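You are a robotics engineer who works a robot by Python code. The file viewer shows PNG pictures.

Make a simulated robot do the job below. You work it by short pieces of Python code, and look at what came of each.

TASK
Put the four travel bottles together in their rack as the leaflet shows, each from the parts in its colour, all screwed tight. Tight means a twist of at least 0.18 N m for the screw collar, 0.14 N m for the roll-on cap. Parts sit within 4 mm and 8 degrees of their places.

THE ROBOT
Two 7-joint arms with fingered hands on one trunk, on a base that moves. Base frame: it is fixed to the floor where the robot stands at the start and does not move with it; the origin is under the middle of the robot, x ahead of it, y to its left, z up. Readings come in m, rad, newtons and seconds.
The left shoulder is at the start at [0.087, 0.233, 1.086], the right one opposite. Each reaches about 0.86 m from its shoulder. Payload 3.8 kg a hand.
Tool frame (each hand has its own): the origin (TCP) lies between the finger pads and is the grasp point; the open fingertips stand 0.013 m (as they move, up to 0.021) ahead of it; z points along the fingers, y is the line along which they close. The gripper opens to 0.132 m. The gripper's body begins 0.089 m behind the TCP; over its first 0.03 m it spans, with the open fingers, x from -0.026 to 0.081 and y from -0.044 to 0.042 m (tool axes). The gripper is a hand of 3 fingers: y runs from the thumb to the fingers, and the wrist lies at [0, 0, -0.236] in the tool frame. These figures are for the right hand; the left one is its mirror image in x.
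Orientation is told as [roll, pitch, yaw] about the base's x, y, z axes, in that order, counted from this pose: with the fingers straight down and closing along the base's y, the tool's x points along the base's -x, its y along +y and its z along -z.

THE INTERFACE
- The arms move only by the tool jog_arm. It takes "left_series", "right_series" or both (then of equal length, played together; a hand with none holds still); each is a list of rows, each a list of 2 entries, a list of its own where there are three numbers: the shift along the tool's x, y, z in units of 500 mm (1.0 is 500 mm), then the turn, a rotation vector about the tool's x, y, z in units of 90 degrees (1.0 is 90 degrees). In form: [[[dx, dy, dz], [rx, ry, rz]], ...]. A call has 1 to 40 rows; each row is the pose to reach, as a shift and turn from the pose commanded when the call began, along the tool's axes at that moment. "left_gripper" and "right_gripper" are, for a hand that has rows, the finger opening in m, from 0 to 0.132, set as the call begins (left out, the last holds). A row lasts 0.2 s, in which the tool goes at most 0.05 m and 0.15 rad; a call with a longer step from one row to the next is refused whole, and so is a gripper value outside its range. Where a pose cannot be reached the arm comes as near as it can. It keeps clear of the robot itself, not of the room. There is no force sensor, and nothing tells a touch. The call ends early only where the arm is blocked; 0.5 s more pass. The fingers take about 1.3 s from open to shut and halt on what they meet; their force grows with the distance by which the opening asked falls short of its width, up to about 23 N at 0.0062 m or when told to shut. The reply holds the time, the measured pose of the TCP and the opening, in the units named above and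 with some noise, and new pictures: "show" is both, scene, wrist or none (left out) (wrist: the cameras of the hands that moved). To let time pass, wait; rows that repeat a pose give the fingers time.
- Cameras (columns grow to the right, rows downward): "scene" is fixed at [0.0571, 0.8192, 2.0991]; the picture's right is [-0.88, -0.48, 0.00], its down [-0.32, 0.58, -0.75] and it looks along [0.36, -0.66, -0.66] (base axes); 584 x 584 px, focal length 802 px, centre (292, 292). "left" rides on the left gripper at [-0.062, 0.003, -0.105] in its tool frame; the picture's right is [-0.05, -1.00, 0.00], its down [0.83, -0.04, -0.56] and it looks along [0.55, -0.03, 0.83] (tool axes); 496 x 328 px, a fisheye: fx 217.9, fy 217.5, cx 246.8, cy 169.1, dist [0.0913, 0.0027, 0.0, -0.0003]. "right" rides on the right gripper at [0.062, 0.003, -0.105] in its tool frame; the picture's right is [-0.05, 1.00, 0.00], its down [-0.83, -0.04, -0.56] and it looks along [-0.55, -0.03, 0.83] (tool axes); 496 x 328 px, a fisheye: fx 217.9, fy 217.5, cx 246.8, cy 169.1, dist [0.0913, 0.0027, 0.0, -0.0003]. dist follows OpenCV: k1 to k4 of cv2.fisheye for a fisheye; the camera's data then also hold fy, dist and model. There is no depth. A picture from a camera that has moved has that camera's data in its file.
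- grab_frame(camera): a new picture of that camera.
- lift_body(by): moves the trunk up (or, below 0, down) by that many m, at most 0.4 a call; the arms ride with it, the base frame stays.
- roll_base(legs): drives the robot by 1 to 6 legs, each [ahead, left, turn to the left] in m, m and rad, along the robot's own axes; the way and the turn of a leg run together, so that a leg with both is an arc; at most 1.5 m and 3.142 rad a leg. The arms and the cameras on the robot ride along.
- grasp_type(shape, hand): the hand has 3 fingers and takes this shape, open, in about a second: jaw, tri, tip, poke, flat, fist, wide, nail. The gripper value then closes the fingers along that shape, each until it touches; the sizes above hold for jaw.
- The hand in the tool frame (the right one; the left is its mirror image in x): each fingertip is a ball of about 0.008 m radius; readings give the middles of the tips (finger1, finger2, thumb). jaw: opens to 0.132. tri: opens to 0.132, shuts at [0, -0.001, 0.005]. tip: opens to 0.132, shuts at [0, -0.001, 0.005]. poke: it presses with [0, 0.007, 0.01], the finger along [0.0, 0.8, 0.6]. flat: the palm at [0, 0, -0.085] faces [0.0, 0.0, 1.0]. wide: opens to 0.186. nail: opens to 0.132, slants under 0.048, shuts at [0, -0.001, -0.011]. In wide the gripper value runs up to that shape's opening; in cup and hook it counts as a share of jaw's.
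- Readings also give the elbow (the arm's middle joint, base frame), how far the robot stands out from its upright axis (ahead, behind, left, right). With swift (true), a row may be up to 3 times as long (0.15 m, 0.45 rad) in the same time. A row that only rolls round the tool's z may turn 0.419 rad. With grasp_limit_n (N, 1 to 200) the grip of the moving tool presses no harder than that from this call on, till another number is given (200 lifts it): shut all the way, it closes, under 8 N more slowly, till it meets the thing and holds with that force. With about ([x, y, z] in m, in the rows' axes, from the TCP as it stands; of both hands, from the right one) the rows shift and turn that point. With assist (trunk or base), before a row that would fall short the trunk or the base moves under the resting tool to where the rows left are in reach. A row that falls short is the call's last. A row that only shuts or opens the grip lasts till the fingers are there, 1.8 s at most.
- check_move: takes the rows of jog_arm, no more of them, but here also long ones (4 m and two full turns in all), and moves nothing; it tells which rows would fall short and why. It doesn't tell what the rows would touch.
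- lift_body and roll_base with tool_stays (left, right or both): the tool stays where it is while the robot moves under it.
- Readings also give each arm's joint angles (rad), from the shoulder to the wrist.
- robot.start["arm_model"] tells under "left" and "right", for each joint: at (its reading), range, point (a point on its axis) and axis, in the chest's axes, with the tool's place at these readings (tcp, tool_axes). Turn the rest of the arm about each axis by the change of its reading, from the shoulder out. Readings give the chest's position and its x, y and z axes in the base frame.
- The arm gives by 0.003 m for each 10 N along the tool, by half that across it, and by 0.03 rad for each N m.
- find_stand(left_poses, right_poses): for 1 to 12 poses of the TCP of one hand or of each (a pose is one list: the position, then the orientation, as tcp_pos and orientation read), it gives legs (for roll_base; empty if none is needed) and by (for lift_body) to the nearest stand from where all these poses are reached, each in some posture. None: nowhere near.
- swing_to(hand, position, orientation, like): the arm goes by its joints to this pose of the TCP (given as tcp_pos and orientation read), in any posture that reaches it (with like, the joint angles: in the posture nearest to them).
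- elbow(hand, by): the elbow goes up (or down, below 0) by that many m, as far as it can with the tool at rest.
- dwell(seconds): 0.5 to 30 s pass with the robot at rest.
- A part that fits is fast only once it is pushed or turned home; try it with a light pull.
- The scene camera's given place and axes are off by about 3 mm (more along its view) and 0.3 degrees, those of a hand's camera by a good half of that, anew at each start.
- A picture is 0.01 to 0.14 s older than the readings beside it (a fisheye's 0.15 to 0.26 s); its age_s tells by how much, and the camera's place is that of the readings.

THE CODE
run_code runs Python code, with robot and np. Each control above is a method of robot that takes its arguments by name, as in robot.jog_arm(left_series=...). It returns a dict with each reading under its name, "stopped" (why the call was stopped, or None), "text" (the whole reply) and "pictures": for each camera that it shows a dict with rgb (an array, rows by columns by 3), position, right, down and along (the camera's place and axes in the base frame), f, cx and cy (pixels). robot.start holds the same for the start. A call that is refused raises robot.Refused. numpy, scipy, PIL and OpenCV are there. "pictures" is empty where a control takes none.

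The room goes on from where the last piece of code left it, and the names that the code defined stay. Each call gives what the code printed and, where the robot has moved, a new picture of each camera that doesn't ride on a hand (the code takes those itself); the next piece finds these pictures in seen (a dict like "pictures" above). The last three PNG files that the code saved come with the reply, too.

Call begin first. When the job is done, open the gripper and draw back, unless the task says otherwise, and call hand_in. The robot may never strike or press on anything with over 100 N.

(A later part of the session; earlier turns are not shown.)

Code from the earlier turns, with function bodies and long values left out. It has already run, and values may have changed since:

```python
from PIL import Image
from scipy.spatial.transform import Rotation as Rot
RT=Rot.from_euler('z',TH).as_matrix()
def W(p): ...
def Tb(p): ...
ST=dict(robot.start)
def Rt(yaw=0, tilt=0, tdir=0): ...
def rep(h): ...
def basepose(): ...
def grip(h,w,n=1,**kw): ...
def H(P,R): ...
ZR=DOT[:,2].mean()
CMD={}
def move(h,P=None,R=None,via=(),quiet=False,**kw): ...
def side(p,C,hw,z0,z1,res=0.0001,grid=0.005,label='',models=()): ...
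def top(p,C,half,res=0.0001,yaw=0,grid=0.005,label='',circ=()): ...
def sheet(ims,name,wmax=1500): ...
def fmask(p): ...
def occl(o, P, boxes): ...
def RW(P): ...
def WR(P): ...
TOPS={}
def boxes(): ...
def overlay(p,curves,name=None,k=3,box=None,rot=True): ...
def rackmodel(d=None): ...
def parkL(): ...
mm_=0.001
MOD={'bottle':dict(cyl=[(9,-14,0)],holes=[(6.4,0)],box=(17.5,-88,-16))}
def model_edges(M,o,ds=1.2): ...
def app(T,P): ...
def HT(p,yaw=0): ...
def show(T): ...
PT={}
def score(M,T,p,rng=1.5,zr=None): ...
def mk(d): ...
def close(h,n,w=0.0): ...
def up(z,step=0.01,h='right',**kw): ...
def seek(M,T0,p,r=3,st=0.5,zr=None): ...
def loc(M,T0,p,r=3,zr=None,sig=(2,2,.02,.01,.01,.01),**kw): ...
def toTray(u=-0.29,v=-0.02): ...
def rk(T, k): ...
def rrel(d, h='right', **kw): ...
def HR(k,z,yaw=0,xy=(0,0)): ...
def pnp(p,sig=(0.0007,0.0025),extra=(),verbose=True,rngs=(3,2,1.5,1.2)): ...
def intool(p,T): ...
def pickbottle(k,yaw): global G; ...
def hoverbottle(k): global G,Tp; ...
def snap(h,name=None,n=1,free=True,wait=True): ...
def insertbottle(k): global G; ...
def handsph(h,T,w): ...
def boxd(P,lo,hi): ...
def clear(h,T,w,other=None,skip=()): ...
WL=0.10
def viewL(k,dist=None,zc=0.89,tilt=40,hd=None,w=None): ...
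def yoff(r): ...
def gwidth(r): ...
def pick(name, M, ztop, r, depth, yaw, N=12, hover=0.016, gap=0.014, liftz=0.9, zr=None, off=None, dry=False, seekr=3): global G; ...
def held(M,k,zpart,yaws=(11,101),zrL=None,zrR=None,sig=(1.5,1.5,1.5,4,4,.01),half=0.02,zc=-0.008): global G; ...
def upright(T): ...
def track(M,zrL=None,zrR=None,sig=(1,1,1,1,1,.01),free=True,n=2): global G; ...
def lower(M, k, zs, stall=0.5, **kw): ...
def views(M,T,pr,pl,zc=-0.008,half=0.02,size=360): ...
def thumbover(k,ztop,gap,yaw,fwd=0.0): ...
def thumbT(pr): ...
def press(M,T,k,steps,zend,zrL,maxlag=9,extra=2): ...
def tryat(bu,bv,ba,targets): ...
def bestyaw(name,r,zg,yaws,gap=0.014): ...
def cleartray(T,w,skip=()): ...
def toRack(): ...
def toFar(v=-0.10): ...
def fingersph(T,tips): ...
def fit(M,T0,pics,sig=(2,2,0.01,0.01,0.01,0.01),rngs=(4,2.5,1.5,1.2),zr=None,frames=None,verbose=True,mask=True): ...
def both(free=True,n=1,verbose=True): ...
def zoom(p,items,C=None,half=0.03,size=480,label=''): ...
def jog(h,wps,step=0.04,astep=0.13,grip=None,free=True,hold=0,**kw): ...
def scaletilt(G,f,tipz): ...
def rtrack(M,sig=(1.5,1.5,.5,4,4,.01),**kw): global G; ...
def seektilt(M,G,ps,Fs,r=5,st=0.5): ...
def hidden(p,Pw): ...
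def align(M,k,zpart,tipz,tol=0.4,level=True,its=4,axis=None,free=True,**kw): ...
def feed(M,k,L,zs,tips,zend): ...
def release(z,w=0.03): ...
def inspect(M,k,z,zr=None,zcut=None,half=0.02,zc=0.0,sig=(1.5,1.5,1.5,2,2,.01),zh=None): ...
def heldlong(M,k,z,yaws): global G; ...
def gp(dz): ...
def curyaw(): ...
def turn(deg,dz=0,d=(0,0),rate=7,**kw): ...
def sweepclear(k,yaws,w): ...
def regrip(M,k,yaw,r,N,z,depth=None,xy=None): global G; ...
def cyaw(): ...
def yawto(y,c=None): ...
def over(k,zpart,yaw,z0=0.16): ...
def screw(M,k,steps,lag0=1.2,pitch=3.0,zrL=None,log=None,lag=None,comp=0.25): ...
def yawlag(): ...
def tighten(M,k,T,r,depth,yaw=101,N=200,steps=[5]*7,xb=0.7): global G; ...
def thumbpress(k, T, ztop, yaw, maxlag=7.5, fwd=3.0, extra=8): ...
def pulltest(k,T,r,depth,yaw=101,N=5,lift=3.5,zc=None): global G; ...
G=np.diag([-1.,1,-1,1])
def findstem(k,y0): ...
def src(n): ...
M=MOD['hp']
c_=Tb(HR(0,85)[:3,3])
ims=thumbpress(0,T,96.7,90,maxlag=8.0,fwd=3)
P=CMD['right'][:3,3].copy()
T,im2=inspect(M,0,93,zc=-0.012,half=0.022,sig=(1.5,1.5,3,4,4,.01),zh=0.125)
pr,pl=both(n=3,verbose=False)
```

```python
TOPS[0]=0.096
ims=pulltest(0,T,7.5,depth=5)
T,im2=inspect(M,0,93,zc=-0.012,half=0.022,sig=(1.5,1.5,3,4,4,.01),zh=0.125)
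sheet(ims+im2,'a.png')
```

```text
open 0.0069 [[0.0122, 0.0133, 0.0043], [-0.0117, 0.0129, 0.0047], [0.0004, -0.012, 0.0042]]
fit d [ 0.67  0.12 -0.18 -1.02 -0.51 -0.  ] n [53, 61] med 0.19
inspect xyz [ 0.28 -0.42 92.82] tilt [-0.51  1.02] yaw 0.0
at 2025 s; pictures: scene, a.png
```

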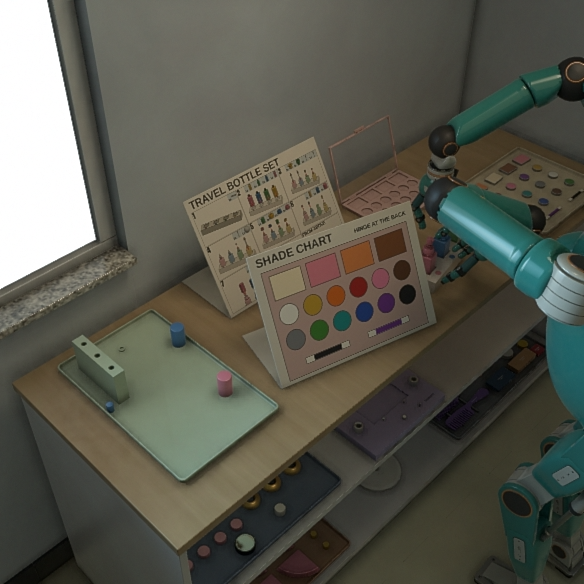

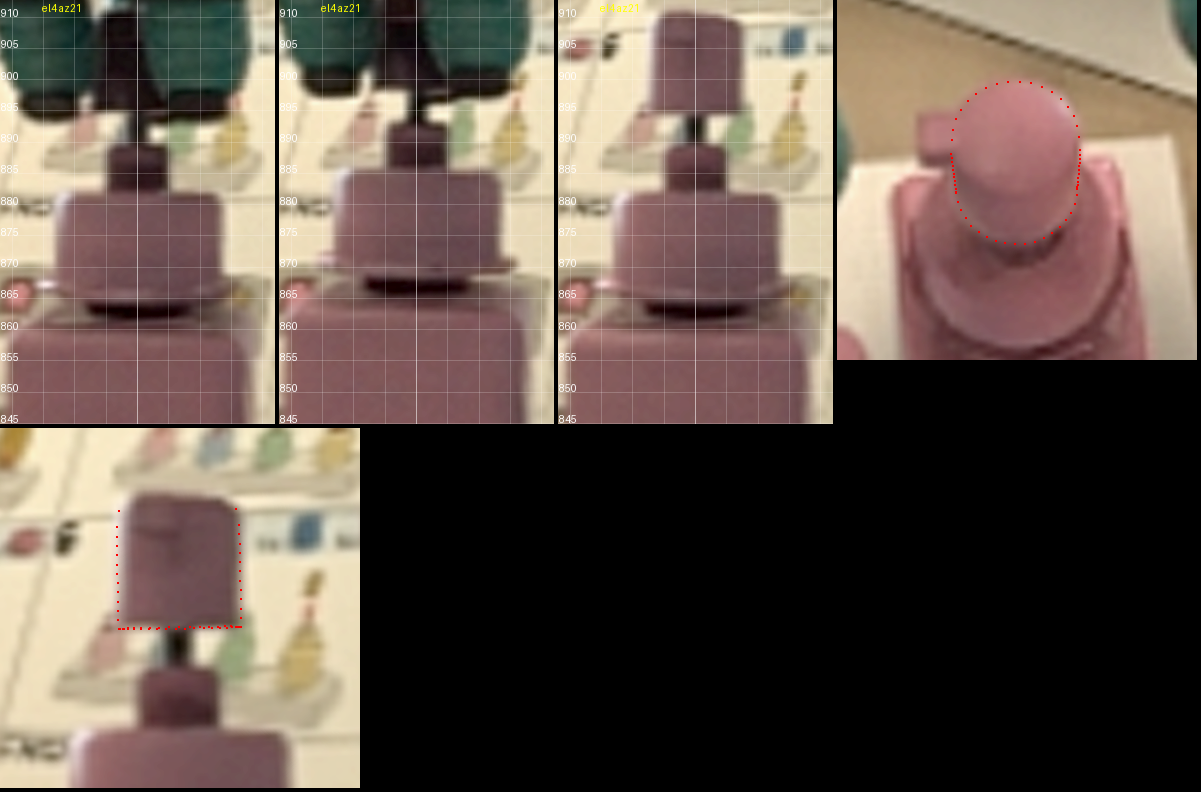

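```python
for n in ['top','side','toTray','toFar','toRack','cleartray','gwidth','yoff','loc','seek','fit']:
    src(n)
pr,pl=both(n=3,verbose=False)
```

```text
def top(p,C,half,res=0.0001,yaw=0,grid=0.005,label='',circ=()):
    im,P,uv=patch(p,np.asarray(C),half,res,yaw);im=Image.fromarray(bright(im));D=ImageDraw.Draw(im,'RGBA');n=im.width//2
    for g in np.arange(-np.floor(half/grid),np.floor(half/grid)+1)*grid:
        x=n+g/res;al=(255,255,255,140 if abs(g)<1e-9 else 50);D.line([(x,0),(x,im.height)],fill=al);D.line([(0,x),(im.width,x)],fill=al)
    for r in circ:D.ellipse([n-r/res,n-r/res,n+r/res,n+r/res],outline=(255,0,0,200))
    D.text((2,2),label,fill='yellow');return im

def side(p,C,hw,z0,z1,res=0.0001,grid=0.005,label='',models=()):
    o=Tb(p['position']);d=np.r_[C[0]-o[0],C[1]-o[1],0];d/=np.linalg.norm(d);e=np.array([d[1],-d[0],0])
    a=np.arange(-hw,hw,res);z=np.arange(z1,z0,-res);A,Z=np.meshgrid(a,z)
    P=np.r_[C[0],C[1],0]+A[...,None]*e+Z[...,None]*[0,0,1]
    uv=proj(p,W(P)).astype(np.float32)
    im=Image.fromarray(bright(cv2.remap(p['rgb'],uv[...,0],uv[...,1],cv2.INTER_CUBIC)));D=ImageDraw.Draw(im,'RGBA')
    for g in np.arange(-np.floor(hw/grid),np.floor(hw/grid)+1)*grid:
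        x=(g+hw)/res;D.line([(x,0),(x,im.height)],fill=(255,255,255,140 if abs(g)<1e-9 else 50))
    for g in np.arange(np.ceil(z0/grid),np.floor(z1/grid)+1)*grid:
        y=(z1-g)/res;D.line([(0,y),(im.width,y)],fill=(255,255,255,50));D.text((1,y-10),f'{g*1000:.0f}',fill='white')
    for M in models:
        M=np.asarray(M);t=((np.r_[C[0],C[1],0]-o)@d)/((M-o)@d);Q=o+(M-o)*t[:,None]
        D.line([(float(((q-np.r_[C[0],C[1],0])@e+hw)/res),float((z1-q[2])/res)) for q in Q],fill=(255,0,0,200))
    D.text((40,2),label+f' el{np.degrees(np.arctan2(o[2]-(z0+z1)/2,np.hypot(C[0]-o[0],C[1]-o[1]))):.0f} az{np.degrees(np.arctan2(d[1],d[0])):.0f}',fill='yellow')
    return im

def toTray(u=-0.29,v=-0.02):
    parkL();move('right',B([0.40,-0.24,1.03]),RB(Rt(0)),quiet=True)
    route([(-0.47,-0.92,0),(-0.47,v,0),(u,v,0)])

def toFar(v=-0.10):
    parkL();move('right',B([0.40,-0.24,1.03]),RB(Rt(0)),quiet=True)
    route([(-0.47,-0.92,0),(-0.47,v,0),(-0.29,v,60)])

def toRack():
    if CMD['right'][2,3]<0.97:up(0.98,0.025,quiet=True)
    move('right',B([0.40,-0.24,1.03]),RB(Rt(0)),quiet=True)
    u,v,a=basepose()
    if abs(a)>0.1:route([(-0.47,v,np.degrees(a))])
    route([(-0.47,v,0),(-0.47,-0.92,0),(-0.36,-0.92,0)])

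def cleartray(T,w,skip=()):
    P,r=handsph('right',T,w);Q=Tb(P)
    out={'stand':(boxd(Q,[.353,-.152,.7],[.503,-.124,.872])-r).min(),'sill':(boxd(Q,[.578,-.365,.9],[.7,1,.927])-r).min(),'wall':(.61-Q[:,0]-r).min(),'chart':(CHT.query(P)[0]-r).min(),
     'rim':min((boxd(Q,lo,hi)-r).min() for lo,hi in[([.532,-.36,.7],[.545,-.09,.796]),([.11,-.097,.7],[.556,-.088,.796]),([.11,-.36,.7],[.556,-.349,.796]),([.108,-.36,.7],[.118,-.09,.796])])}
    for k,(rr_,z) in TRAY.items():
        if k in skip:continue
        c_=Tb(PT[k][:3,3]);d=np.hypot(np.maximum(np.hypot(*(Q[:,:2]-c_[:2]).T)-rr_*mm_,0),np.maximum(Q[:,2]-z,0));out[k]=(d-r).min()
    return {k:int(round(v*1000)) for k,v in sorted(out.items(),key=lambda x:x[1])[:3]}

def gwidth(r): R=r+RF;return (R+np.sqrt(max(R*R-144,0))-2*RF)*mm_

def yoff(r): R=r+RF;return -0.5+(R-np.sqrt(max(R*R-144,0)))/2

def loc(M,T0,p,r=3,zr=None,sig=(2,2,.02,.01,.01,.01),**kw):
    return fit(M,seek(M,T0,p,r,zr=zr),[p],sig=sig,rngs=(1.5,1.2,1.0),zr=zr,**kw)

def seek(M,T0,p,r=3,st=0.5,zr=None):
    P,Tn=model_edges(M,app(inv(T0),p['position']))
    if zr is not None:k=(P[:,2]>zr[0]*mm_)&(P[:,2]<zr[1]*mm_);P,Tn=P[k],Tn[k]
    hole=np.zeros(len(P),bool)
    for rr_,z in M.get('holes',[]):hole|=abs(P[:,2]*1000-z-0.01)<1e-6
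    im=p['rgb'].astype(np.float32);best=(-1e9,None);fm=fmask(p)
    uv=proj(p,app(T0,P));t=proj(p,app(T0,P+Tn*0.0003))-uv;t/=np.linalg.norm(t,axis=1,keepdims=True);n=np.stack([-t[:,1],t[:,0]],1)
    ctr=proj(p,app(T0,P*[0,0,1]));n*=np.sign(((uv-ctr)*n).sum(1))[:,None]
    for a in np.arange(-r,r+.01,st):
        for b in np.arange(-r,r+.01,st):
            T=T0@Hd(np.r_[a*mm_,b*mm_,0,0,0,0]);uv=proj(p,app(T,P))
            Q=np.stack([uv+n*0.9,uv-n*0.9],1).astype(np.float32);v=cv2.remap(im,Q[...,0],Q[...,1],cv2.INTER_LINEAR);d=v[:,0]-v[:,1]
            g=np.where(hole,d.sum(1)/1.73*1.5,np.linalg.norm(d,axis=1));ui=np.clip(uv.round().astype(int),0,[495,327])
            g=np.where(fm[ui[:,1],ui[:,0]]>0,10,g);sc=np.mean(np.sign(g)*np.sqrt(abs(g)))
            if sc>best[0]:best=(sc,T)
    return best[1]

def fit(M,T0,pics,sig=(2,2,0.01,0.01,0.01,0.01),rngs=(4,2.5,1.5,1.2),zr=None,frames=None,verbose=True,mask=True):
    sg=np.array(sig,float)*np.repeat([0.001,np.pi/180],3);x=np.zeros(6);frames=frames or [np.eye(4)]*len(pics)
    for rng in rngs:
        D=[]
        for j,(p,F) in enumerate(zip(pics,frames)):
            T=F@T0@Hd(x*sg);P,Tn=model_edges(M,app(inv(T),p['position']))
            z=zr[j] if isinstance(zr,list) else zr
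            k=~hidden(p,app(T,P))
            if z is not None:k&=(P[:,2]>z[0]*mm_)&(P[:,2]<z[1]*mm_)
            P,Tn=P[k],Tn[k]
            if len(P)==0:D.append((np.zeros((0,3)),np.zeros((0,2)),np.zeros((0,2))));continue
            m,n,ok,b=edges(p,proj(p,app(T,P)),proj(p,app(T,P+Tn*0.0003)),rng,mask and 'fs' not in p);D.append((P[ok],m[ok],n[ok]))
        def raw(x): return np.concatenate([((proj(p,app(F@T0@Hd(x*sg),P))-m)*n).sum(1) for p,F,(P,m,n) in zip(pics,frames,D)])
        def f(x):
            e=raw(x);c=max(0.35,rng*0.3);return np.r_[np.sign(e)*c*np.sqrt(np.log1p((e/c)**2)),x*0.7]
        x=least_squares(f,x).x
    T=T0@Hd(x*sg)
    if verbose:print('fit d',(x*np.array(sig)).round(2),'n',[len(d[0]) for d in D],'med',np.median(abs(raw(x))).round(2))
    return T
at 2026 s; pictures: scene
```

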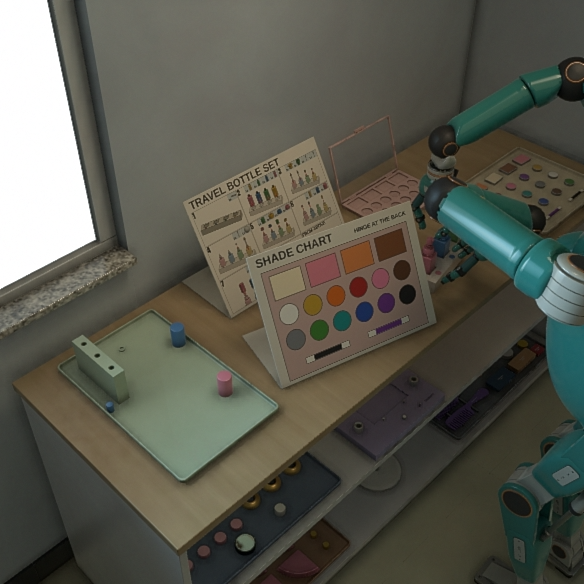

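```python
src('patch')
move('right',RW([0,1.5*0.078+0.035,0.135]),Rt(101),quiet=True)
print(clear('right',CMD['right'],0.03,(CMD['left'],WL)))
pr,pl=both(n=3,verbose=False)
cc=Tb(HR(0,94.5,0,(0.2,-0.5))[:3,3])
sheet([top(pr,cc,0.02,0.0001,yaw=np.radians(11),circ=[0.0075]),top(pr,Tb(HR(0,0)[:3,3]),0.05,0.00025,yaw=np.radians(11))],'a.png')
```

```text
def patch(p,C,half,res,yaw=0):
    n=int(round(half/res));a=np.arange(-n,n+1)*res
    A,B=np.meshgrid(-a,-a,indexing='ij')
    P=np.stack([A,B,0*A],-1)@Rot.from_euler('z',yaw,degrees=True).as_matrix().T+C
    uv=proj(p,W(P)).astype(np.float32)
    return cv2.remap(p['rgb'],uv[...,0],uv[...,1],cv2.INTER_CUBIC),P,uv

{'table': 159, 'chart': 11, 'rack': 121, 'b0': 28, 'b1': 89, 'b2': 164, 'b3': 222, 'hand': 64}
at 2027 s; pictures: scene, a.png
```

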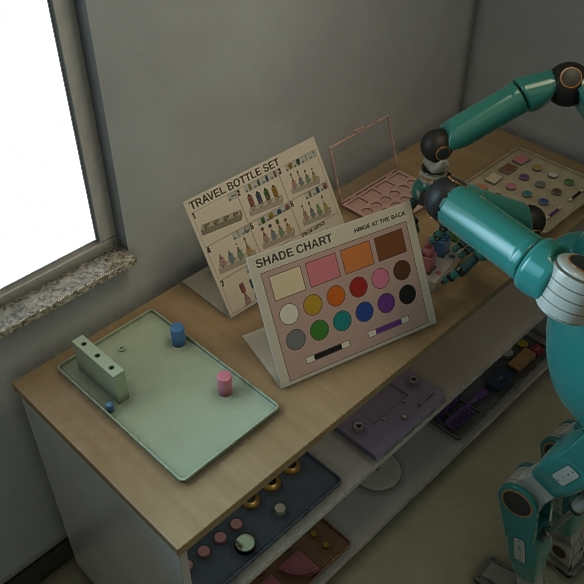

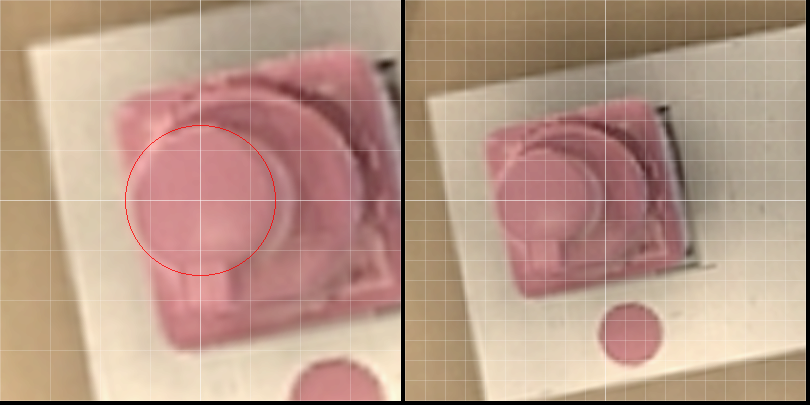

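```python
def spoutviews(k,ztop,xy,zh,offs=((0,0),(0.02,0.0),(0.025,0.02))):
    ims=[]
    for dx,dy in offs:
        move('right',RW([dx,(1.5-k)*0.078+dy,zh]),Rt(101),quiet=True)
        pr,pl=both(n=3,verbose=False)
        ims.append(top(pr,Tb(HR(k,ztop,0,xy)[:3,3]),0.015,0.000075,yaw=11,circ=[0.0075],grid=0.0025))
    return ims
for dx,dy in ((0,0),(0.02,0.0),(0.025,0.02)):print(clear('right',H(RW([dx,1.5*0.078+dy,0.125]),Rt(101)),0.03,(CMD['left'],WL)))
ims=spoutviews(0,94.8,(0.2,-0.5),0.125,offs=((0,0.015),(0,0),(0.02,0)))
sheet(ims,'a.png')
```

```text
{'table': 150, 'chart': 41, 'rack': 111, 'b0': 17, 'b1': 54, 'b2': 128, 'b3': 189, 'hand': 54}
{'table': 150, 'chart': 39, 'rack': 111, 'b0': 15, 'b1': 54, 'b2': 127, 'b3': 189, 'hand': 72}
{'table': 150, 'chart': 19, 'rack': 111, 'b0': 15, 'b1': 71, 'b2': 147, 'b3': 204, 'hand': 80}
at 2030 s; pictures: scene, a.png
```

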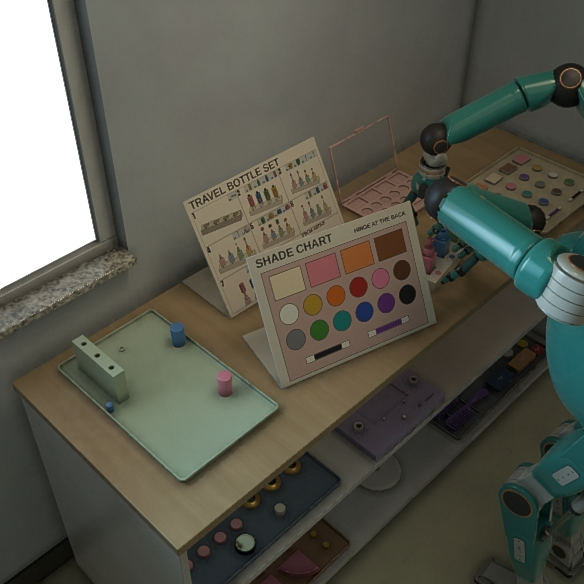

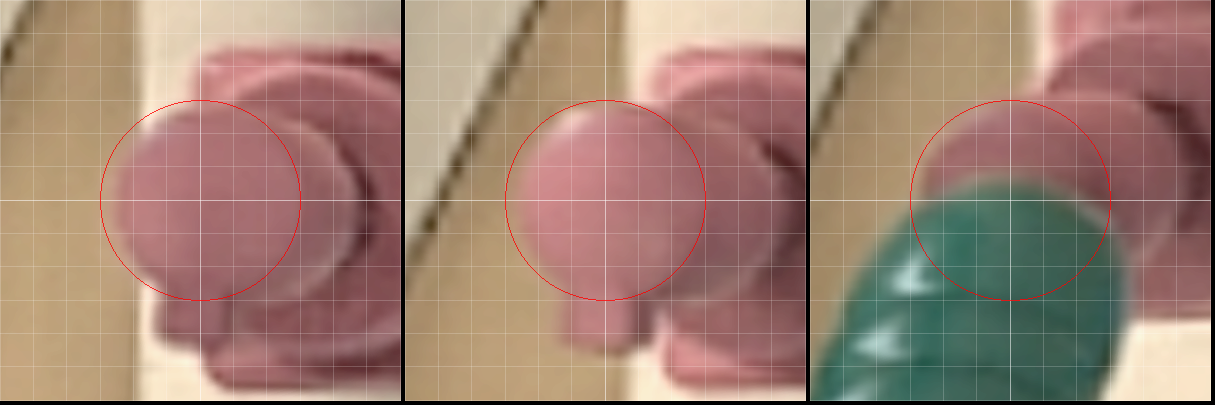

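```python
def graspon(k,T,r,depth,yaw,N,gap=0.018):
    global G
    G=H([0,yoff(r)*mm_,0.0045-depth*mm_],np.diag([-1.,1,-1]));T=upright(T)
    if abs(ST['right_opening']-(gwidth(r)+gap))>0.004:grip('right',gwidth(r)+gap,2)
    P=T[:3,3]-Rt(yaw)@G[:3,3]
    move('right',np.r_[P[:2],max(CMD['right'][2,3],P[2])],Rt(yaw),quiet=True);move('right',P,step=0.008,quiet=True)
    for it in range(3):
        pr,pl=both(verbose=False);e=T[:3,3]-app(pr['T'],G[:3,3])
        if np.linalg.norm(e)<0.0006 or it==2:break
        move('right',CMD['right'][:3,3]+e*0.6,quiet=True)
    close('right',N)
def turnabout(deg,astep=0.03):
    c=app(CMD['right'],G[:3,3]);Rz=Rot.from_euler('z',deg,degrees=True).as_matrix()
    move('right',c+Rz@(CMD['right'][:3,3]-c),Rz@CMD['right'][:3,:3],astep=astep,quiet=True,free=False)
Tp=HR(0,92.8,0,(0.25,-0.45))
graspon(0,Tp,7.5,5,94,5)
cc=Tb(HR(0,94.8,0,(0.2,-0.5))[:3,3])
tv=lambda:top(both(n=2,free=False,verbose=False)[0],cc,0.02,0.0001,yaw=11,circ=[0.0075],grid=0.0025)
ims=[tv()]
turnabout(8);ims.append(tv());rep('right')
grip('right',0.03,3);up(ZR+0.125,0.008,quiet=True,free=False)
ims+=spoutviews(0,94.8,(0.2,-0.5),0.125,offs=((0,0),))
sheet(ims,'a.png')
```

```text
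open 0.006 [[0.0117, 0.0125, 0.0046], [-0.0113, 0.0109, 0.0064], [0.0004, -0.0116, 0.0041]]
right T [ 0.1585 -0.9188  0.908 ] rpy [ -0.2  -0.1 101.8] open 0.0073 q [2.129, 0.489, -2.035, 1.36, 2.164, -1.023, -2.318] elb [ 0.003 -1.134  1.283]
at 2042 s; pictures: scene, a.png
```

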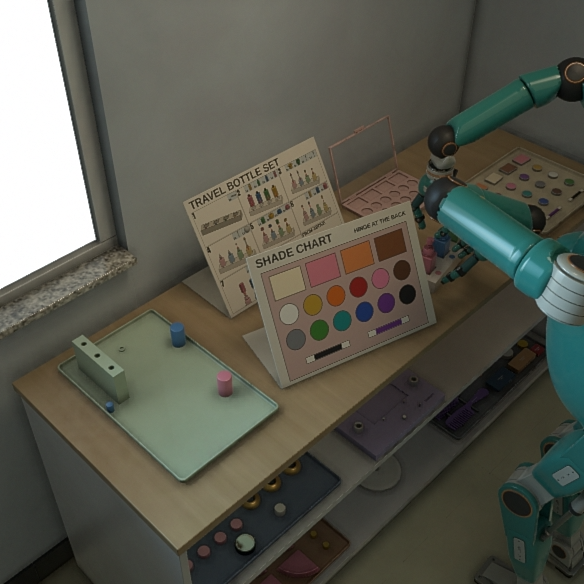

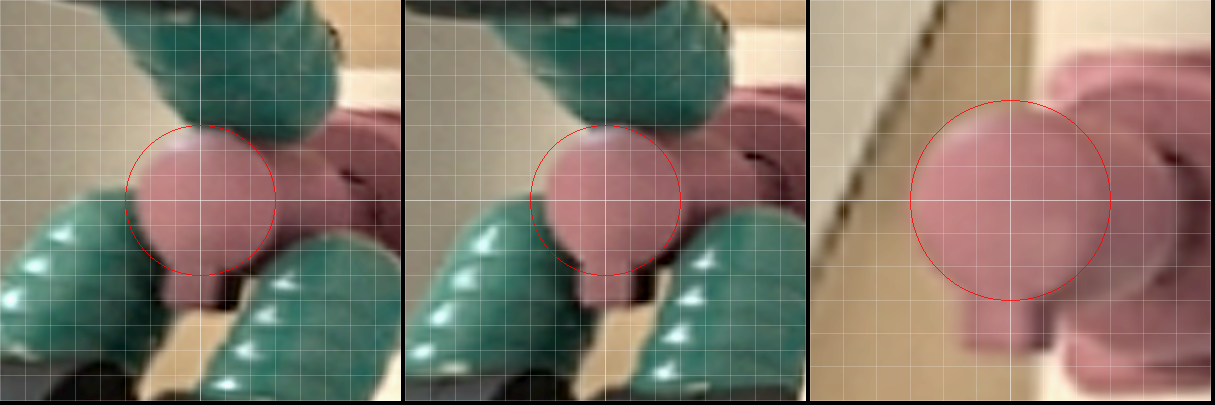

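```python
bestyaw('Hblue',7.5,0.805-0.006+0.0045,range(-180,181,15),0.010)
up(0.99,0.03,quiet=True)
yawto(0)
toTray()
rep('right');print(basepose())
```

```text
Hblue -180 {'stand': -12, 'rim': -3, 'sill': 142}
Hblue -165 {'stand': -12, 'rim': -4, 'sill': 141}
Hblue -150 {'stand': -12, 'rim': -5, 'sill': 144}
Hblue -135 {'stand': -12, 'rim': -6, 'sill': 151}
Hblue -120 {'stand': -12, 'rim': -6, 'sill': 162}
Hblue -105 {'stand': -12, 'rim': -6, 'sill': 176}
Hblue -90 {'rim': -6, 'stand': -3, 'sill': 178}
Hblue -75 {'rim': -6, 'stand': 4, 'sill': 176}
Hblue -60 {'rim': -5, 'stand': 9, 'Opink': 175}
Hblue -45 {'rim': -4, 'stand': 8, 'Opink': 169}
Hblue -30 {'rim': -6, 'stand': 3, 'Opink': 168}
Hblue -15 {'rim': -6, 'stand': -3, 'Oblue': 165}
Hblue 0 {'stand': -11, 'rim': -6, 'Oblue': 159}
Hblue 15 {'stand': -12, 'rim': -6, 'Oblue': 157}
Hblue 30 {'stand': -12, 'rim': -6, 'Oblue': 160}
Hblue 45 {'stand': -12, 'rim': -4, 'Opink': 163}
Hblue 60 {'stand': -12, 'rim': -5, 'Oblue': 161}
Hblue 75 {'rim': -6, 'stand': -4, 'Oblue': 154}
Hblue 90 {'rim': -6, 'stand': 9, 'Oblue': 152}
Hblue 105 {'rim': -6, 'stand': 4, 'Oblue': 155}
Hblue 120 {'rim': -6, 'stand': -1, 'Oblue': 154}
Hblue 135 {'rim': -6, 'stand': -5, 'sill': 147}
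Hblue 150 {'stand': -9, 'rim': -5, 'sill': 141}
Hblue 165 {'stand': -12, 'rim': -4, 'sill': 139}
Hblue 180 {'stand': -12, 'rim': -3, 'sill': 142}
base [-0.289 -0.011  0.012]
right T [ 0.1124 -0.2455  1.0306] rpy [-0.1  0.1  0.7] open 0.0304 q [2.457, 1.353, -2.14, 2.082, 2.03, -1.208, -0.63] elb [-0.076 -0.462  1.36 ]
(np.float64(-0.28924423679674627), np.float64(-0.010980504536119437), np.float64(0.01246998508305297))
at 2063 s; pictures: scene
```

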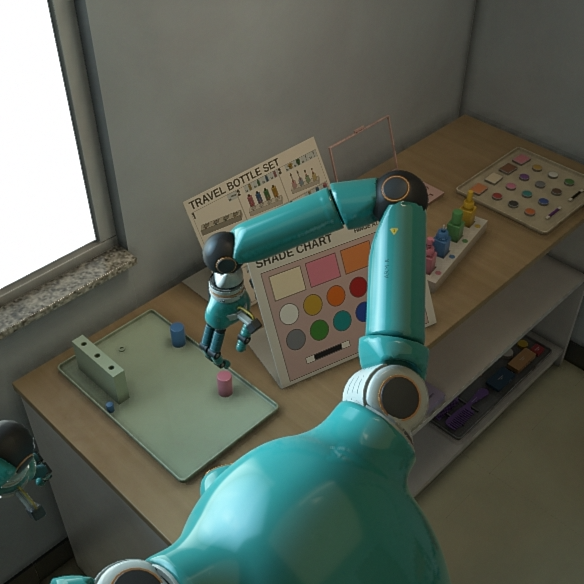

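```python
cb=Tb(PT['Hblue'][:3,3]);print(cb)
pics=[]
for yaw,d in ((0,(0.0,0.0)),(-55,(0,0))):
    move('right',W([cb[0]+d[0],cb[1]+d[1],0.95]),Rt(yaw),quiet=True)
    Tt=H(W([cb[0]+d[0],cb[1]+d[1],0.895]),Rt(yaw));print(cleartray(Tt,0.03))
    move('right',Tt[:3,3],step=0.02,quiet=True)
    pics.append(snap('right',n=3))
rep('right')
sheet([zoom(p,[],W([cb[0],cb[1],0.795]),0.04,480) for p in pics]+[top(p,[cb[0],cb[1],0.805],0.03,0.000125,circ=[0.0075]) for p in pics],'a.png')
```

```text
[ 0.3524 -0.1032  0.806 ]
{'stand': 10, 'Hblue': 77, 'rim': 86}
{'stand': 19, 'Hblue': 77, 'rim': 86}
right T [ 0.3514 -0.1043  0.8938] rpy [  0.2  -0.2 -54.9] open 0.0304 q [1.89, 0.363, -2.026, 0.56, 2.272, -1.29, -0.152] elb [ 0.079 -0.212  1.194]
at 2070 s; pictures: scene, a.png
```

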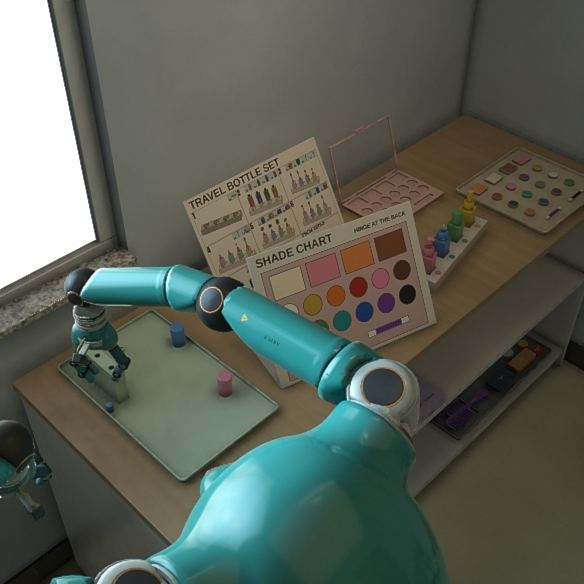

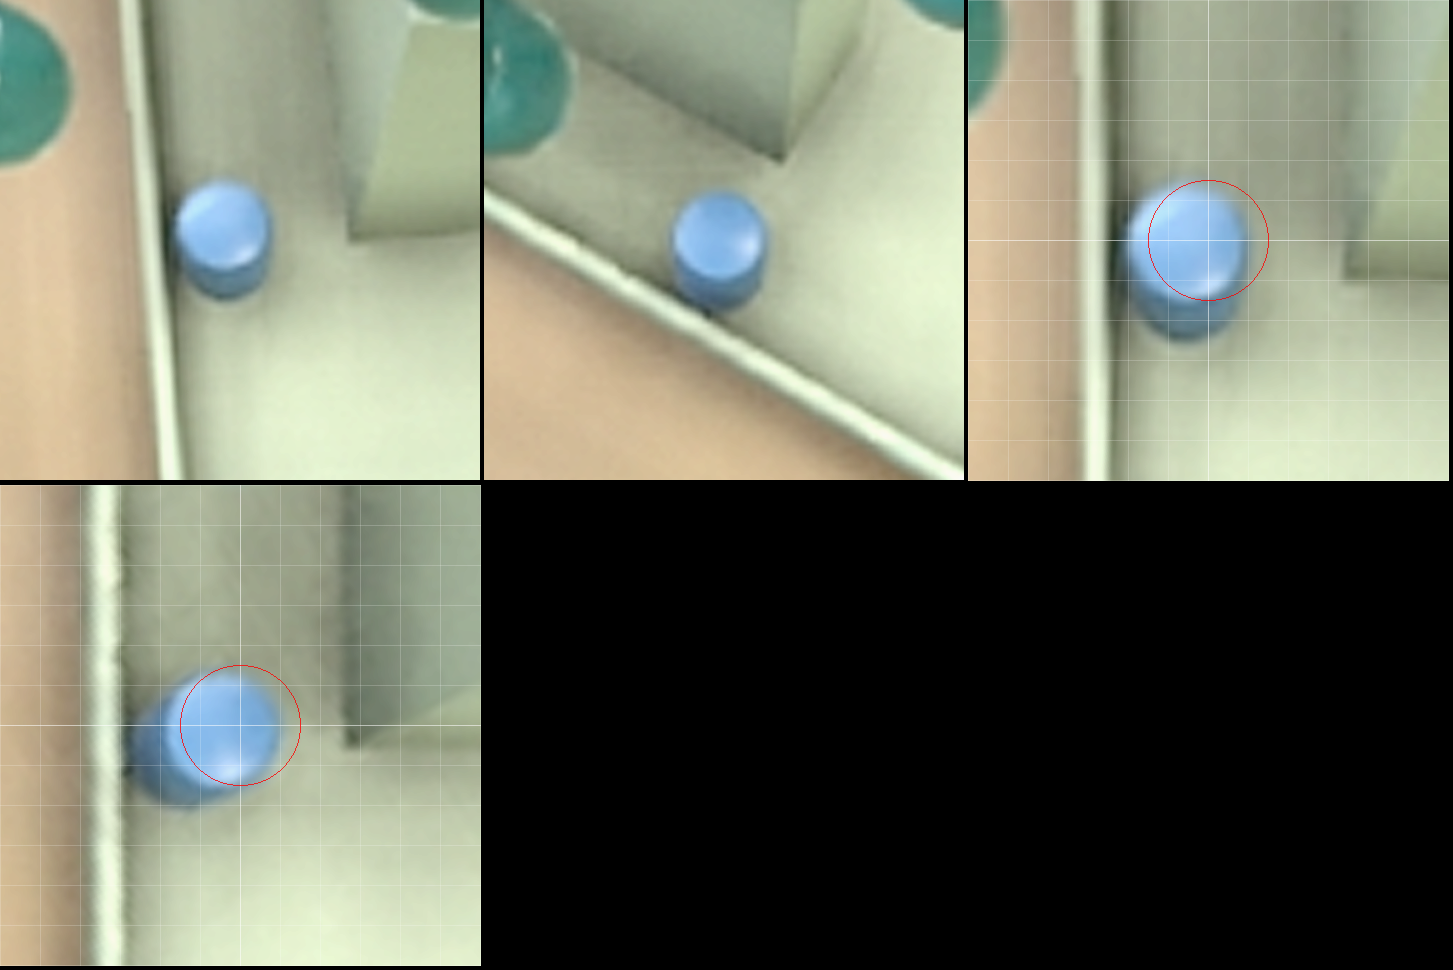

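```python
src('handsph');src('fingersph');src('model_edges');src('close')
for h_ in (15,17,19,21):
  for r_ in (7.0,7.5):
    Mb={'cyl':[(r_-0.4,-0.6,0,'f'),(r_,-h_,-0.6,'sb')]}
    T=fit(Mb,HT([0.352,-0.1005,0.7835+h_*mm_]),pics,sig=(2,2,.01,.01,.01,.01),rngs=(2.5,1.5,1.2,1));print(h_,r_,show(T))
```

```text
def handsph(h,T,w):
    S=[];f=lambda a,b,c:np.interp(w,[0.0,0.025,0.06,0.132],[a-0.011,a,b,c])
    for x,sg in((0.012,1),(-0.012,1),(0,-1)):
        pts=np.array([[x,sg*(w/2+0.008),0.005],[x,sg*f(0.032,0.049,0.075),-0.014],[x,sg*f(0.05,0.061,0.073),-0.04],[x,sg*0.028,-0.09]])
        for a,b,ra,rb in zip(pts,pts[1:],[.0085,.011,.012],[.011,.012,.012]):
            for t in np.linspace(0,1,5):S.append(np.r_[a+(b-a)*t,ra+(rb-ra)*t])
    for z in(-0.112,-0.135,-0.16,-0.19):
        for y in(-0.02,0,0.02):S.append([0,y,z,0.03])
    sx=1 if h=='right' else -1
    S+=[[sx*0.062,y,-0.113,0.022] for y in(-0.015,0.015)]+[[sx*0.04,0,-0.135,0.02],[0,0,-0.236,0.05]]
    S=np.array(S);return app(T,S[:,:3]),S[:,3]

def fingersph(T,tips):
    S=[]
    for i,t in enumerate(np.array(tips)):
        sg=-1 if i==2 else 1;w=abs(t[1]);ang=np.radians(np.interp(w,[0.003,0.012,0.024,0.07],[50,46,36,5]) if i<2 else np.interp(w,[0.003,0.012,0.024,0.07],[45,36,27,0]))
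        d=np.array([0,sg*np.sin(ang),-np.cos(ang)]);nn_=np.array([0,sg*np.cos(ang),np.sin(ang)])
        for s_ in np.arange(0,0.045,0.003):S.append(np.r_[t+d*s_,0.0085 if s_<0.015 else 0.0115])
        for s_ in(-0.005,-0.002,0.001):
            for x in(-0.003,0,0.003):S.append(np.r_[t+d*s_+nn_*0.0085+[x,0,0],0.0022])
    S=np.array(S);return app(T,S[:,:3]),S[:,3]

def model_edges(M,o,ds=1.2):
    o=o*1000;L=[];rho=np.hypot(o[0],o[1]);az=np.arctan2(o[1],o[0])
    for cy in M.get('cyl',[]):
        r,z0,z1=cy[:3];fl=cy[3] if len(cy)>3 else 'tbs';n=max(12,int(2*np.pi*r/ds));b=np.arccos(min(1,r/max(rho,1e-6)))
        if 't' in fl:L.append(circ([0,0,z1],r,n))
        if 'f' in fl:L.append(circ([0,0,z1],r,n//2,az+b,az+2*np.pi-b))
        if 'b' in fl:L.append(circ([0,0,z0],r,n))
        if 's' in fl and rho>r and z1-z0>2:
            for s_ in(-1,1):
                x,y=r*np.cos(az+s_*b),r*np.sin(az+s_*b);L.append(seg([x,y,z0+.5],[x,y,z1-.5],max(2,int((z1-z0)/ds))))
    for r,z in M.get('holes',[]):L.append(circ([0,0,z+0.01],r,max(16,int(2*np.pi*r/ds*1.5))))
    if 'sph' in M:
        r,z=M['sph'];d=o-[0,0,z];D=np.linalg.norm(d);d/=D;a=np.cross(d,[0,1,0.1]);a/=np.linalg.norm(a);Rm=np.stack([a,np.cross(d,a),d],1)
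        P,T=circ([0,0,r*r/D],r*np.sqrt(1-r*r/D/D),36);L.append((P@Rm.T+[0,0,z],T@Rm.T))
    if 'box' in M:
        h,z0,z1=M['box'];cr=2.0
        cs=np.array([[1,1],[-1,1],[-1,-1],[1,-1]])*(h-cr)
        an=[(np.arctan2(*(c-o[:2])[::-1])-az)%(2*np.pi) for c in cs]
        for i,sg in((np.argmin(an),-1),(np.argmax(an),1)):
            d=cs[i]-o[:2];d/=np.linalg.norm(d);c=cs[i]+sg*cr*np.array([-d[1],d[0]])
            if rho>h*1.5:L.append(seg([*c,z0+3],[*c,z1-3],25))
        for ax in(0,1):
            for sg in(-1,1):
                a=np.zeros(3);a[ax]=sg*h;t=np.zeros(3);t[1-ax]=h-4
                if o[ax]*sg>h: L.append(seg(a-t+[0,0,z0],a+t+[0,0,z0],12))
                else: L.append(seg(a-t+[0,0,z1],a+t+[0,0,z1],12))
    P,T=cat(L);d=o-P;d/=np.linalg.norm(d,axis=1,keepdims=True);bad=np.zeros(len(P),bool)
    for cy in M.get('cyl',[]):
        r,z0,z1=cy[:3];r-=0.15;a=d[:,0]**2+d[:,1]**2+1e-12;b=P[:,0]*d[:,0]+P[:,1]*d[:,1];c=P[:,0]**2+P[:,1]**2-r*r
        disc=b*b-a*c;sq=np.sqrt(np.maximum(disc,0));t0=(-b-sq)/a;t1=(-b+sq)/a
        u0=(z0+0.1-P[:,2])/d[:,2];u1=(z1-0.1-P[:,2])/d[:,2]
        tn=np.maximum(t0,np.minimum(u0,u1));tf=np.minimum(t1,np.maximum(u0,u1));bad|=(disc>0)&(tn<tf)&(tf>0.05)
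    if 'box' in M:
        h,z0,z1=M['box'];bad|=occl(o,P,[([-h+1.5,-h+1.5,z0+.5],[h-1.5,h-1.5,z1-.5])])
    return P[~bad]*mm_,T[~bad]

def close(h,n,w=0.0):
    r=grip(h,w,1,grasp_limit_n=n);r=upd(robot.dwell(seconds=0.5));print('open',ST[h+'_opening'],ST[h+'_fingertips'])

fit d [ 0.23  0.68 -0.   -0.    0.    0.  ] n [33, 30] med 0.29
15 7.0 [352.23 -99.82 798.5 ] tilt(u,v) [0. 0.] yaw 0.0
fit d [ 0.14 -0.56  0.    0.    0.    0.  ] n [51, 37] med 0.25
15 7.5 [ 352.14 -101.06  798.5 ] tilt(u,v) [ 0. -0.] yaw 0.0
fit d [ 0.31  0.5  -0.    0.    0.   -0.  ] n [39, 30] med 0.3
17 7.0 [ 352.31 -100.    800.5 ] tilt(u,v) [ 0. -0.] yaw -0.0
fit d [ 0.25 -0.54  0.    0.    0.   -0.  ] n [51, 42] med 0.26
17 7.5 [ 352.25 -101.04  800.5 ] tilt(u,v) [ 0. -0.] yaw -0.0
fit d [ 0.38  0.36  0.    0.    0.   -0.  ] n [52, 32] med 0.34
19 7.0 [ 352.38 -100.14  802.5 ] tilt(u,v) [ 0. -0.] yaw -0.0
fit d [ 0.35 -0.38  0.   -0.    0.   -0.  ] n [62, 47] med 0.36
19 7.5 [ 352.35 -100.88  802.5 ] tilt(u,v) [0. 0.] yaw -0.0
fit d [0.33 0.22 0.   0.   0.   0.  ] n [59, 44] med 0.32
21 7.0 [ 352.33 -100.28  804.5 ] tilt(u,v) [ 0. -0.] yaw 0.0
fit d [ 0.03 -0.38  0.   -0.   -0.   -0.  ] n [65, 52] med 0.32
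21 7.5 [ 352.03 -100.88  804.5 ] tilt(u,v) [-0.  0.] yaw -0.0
at 2070 s; pictures: none, as the robot has not moved
```

```python
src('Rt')
up(0.93,0.03,quiet=True)
move('right',W([0.29,-0.105,0.93]),Rt(0),grip=0.07,quiet=True)
Tt=H(W([0.30,-0.105,0.83]),Rt(0,35,0));print(cleartray(Tt,0.07),Tb(app(Tt,np.array([0.062,0,-0.105]))),Tb(handsph('right',Tt,0.07)[0])[:,2].min())
move('right',W([0.30,-0.105,0.89]),Rt(0,35,0),quiet=True)
move('right',Tt[:3,3],step=0.02)
p=snap('right',n=3);pics.append(p)
sheet([side(p,[0.3523,-0.1008],0.025,0.775,0.815,0.0001),zoom(p,[],W([cb[0],cb[1],0.795]),0.04,480)],'a.png')
```

```text
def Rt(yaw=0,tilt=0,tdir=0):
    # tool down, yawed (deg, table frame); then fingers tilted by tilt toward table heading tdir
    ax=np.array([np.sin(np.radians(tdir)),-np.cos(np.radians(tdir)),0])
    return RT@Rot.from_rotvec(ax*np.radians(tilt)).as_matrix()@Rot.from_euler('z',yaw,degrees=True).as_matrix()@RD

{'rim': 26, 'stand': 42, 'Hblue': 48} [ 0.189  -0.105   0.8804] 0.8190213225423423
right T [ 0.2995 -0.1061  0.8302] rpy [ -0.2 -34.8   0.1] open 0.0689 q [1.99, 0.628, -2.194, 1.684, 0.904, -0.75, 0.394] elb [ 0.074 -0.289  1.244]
at 2076 s; pictures: scene, a.png
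```

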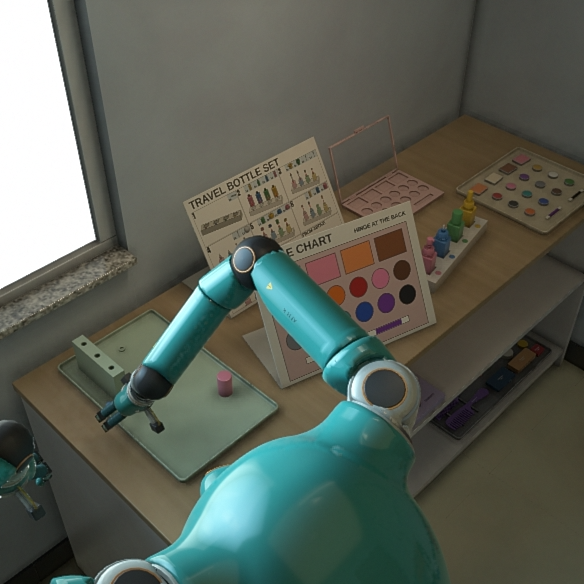

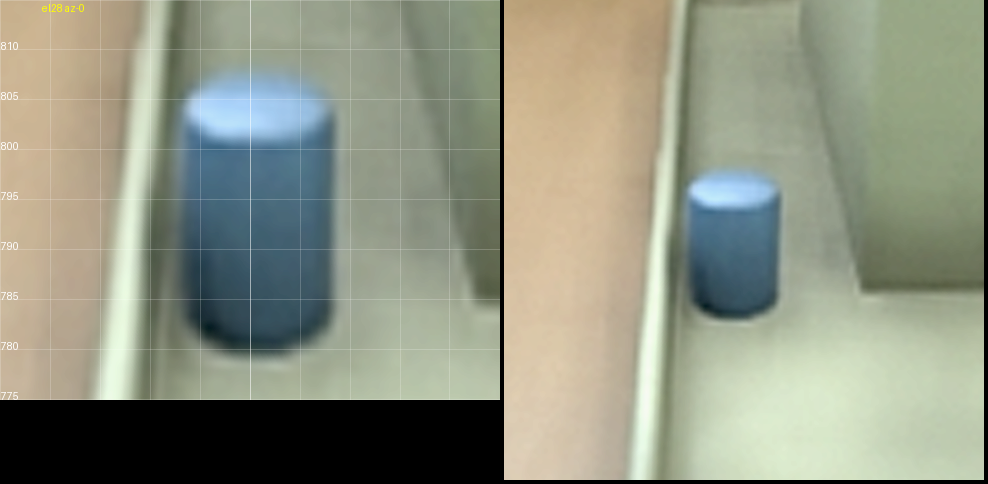

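```python
MOD['hb']={'cyl':[(7.3,-0.5,0,'f'),(7.5,-21,-0.5,'sb')]};Mb=MOD['hb']
T=fit(Mb,HT([0.352,-0.101,0.8045]),pics,sig=(2,2,1,.01,.01,.01),rngs=(2.5,1.5,1.2,1));print(show(T));PT['Hblue']=T;cb=Tb(T[:3,3])
move('right',W([0.30,-0.105,0.92]),Rt(0),grip=0.022,quiet=True)
move('right',W([0.325,-0.107,0.92]),Rt(90))
print(ST["right joints allow a turn about the tool's z of"])
Tt=H(W([0.325,-0.107,0.835]),Rt(90));print(cleartray(Tt,0.022))
move('right',Tt[:3,3],step=0.02)
p=snap('right',n=3)
T=loc(Mb,T,p,r=2);print(show(T))
sheet([zoom(p,[(Mb,T)],W([cb[0],cb[1],0.795]),0.035,480),top(p,[cb[0],cb[1],0.793],0.03,0.000125)],'a.png')
```

```text
fit d [-0.13 -0.21 -0.22 -0.   -0.   -0.  ] n [67, 51, 61] med 0.33
[ 351.87 -101.21  804.28] tilt(u,v) [-0.  0.] yaw -0.0
right T [ 0.3253 -0.1081  0.9205] rpy [ 0.3  0.  89.9] open 0.0224 q [1.883, 0.553, -1.735, 0.892, 1.965, -1.342, -2.47] elb [ 0.082 -0.268  1.215]
[5.76, -0.524]
{'stand': 5, 'Hblue': 16, 'rim': 25}
right T [ 0.3251 -0.107   0.835 ] rpy [ 0.3  0.  89.7] open 0.0224 q [1.756, 0.468, -1.766, 0.798, 1.93, -1.229, -2.499] elb [ 0.084 -0.254  1.163]
fit d [ 0.06  0.23  0.    0.    0.   -0.  ] n [50] med 0.11
[ 351.93 -101.48  804.28] tilt(u,v) [-0.  0.] yaw -0.0
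at 2082 s; pictures: scene, a.png
```

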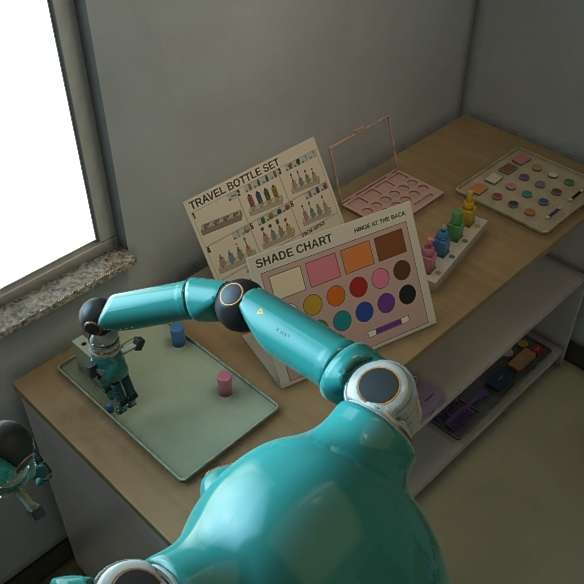

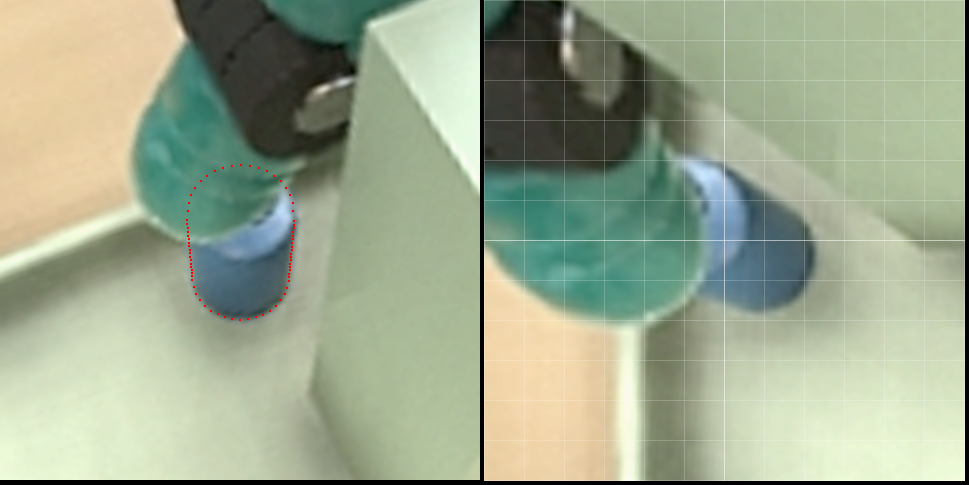

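```python
PT['Hblue']=T;cb=Tb(T[:3,3]);R=Rt(94);o=np.array([-7.0,-1.0,0])*mm_
tcp_=lambda z:W([cb[0],cb[1],z])-R@o
move('right',tcp_(0.83),R,step=0.01)
move('right',tcp_(0.816),R,step=0.007,quiet=True)
p3=snap('right',n=2);T3=loc(Mb,T,p3,r=2,verbose=False);it=intool(p3,T3);print('before',it,show(T3))
sheet([zoom(p3,[(Mb,T3)],W([cb[0],cb[1],0.80]),0.035,480),Image.fromarray(p3['rgb']).resize((744,492))],'a.png')
```

```text
right T [ 0.3511 -0.1079  0.8287] rpy [ 0.  -0.2 94. ] open 0.0224 q [1.709, 0.314, -1.719, 0.443, 1.941, -1.302, -2.761] elb [ 0.08  -0.209  1.135]
before [-6.88  1.04 10.79] [ 349.35 -101.62  804.28] tilt(u,v) [-0.  0.] yaw -0.0
at 2085 s; pictures: scene, a.png
```

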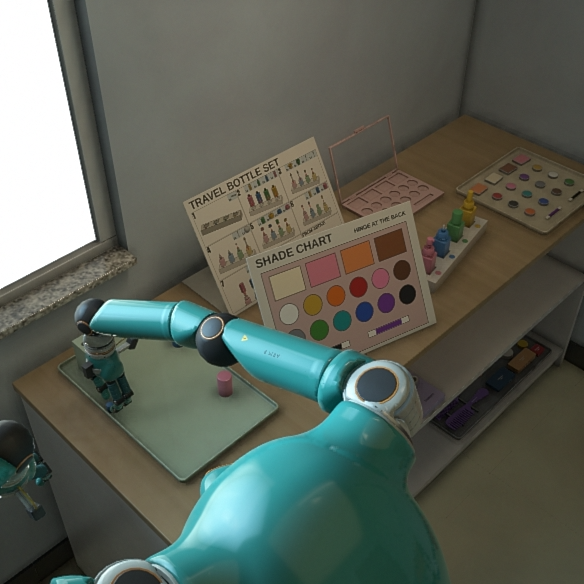

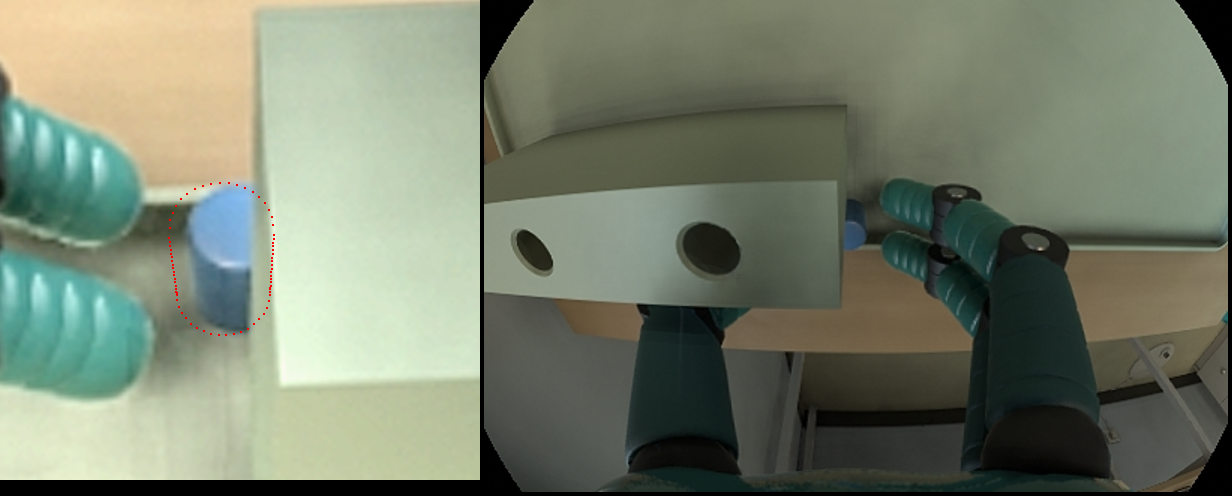

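```python
rep('right')
r=robot.check_move(right_series=[[[0,0,0.015/0.5],[0,0,0]]]);print(r['text'][:400])
zg=cb[2]-0.005+0.0045
for z in (0.811,0.807,zg):
    move('right',tcp_(z),R,step=0.003,quiet=True,free=False)
    p4=snap('right',n=2);print(z,(Tb(p4['T'][:3,3])*1000).round(1),(Tb(np.array(ST['right_tcp_pos']))*1000).round(1),ST['right_fingertips'])
    if p4['T'][2,3]-z>0.0015:print('lag');break
sheet([zoom(p4,[(Mb,T)],W([cb[0],cb[1],0.80]),0.03,480)],'a.png');print(intool(p4,T))
```

```text
right T [ 0.3507 -0.1086  0.8154] rpy [-0.1 -0.1 94. ] open 0.0224 q [1.681, 0.272, -1.71, 0.368, 1.934, -1.295, -2.794] elb [ 0.076 -0.198  1.12 ]
every row is in reach
right fingertips at the last pose, as now bent (base frame): [[0.901, 0.013, 0.796], [0.906, 0.036, 0.795], [0.941, 0.016, 0.797]]
0.811 [ 351.4 -108.8  810.5] [ 350.9 -108.7  810.6] [[0.012, 0.019, 0.0046], [-0.0118, 0.0194, 0.0061], [-0.0005, -0.0203, 0.004]]
0.807 [ 351.6 -108.1  807.3] [ 350.8 -108.9  807.3] [[0.012, 0.019, 0.0046], [-0.0118, 0.0194, 0.0061], [-0.0005, -0.0203, 0.004]]
0.8037815447894022 [ 350.3 -109.   803.8] [ 349.5 -109.6  803.7] [[0.012, 0.019, 0.0046], [-0.0118, 0.0194, 0.0061], [-0.0005, -0.0203, 0.004]]
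[-7.36 -2.18 -0.44]
at 2088 s; pictures: scene, a.png
```

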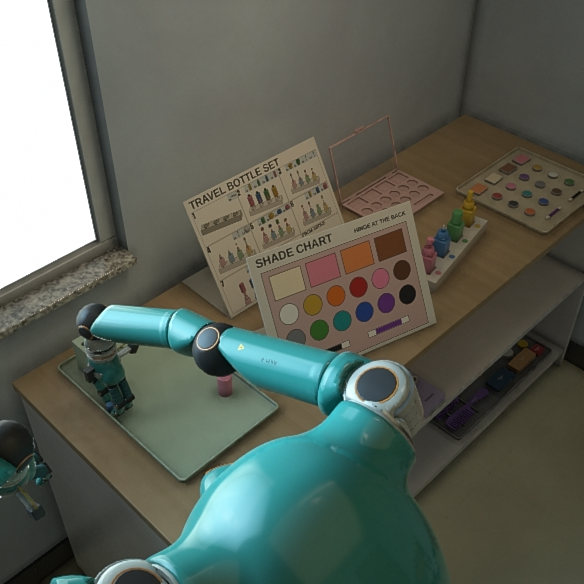

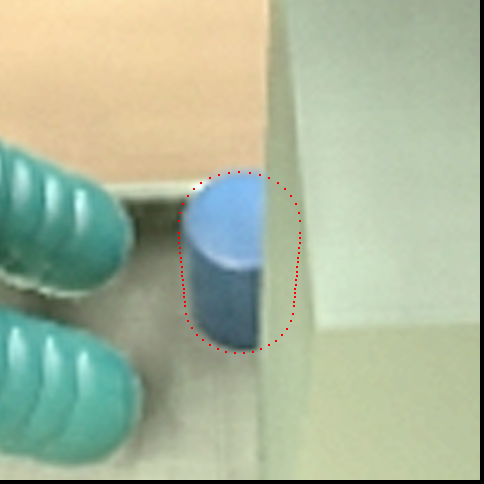

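```python
move('right',CMD['right'][:3,3]+RT@[0.0012,0.0003,0],quiet=True,free=False)
close('right',3)
p5=snap('right',n=2);print(intool(p5,T))
sheet([zoom(p5,[(Mb,T)],W([cb[0],cb[1],0.80]),0.03,480)],'a.png')
```

```text
open 0.0089 [[0.0118, 0.0058, 0.0041], [-0.0119, 0.0141, 0.0046], [0.0002, -0.0139, 0.0034]]
[-6.59 -1.26 -0.67]
at 2091 s; pictures: scene, a.png
```

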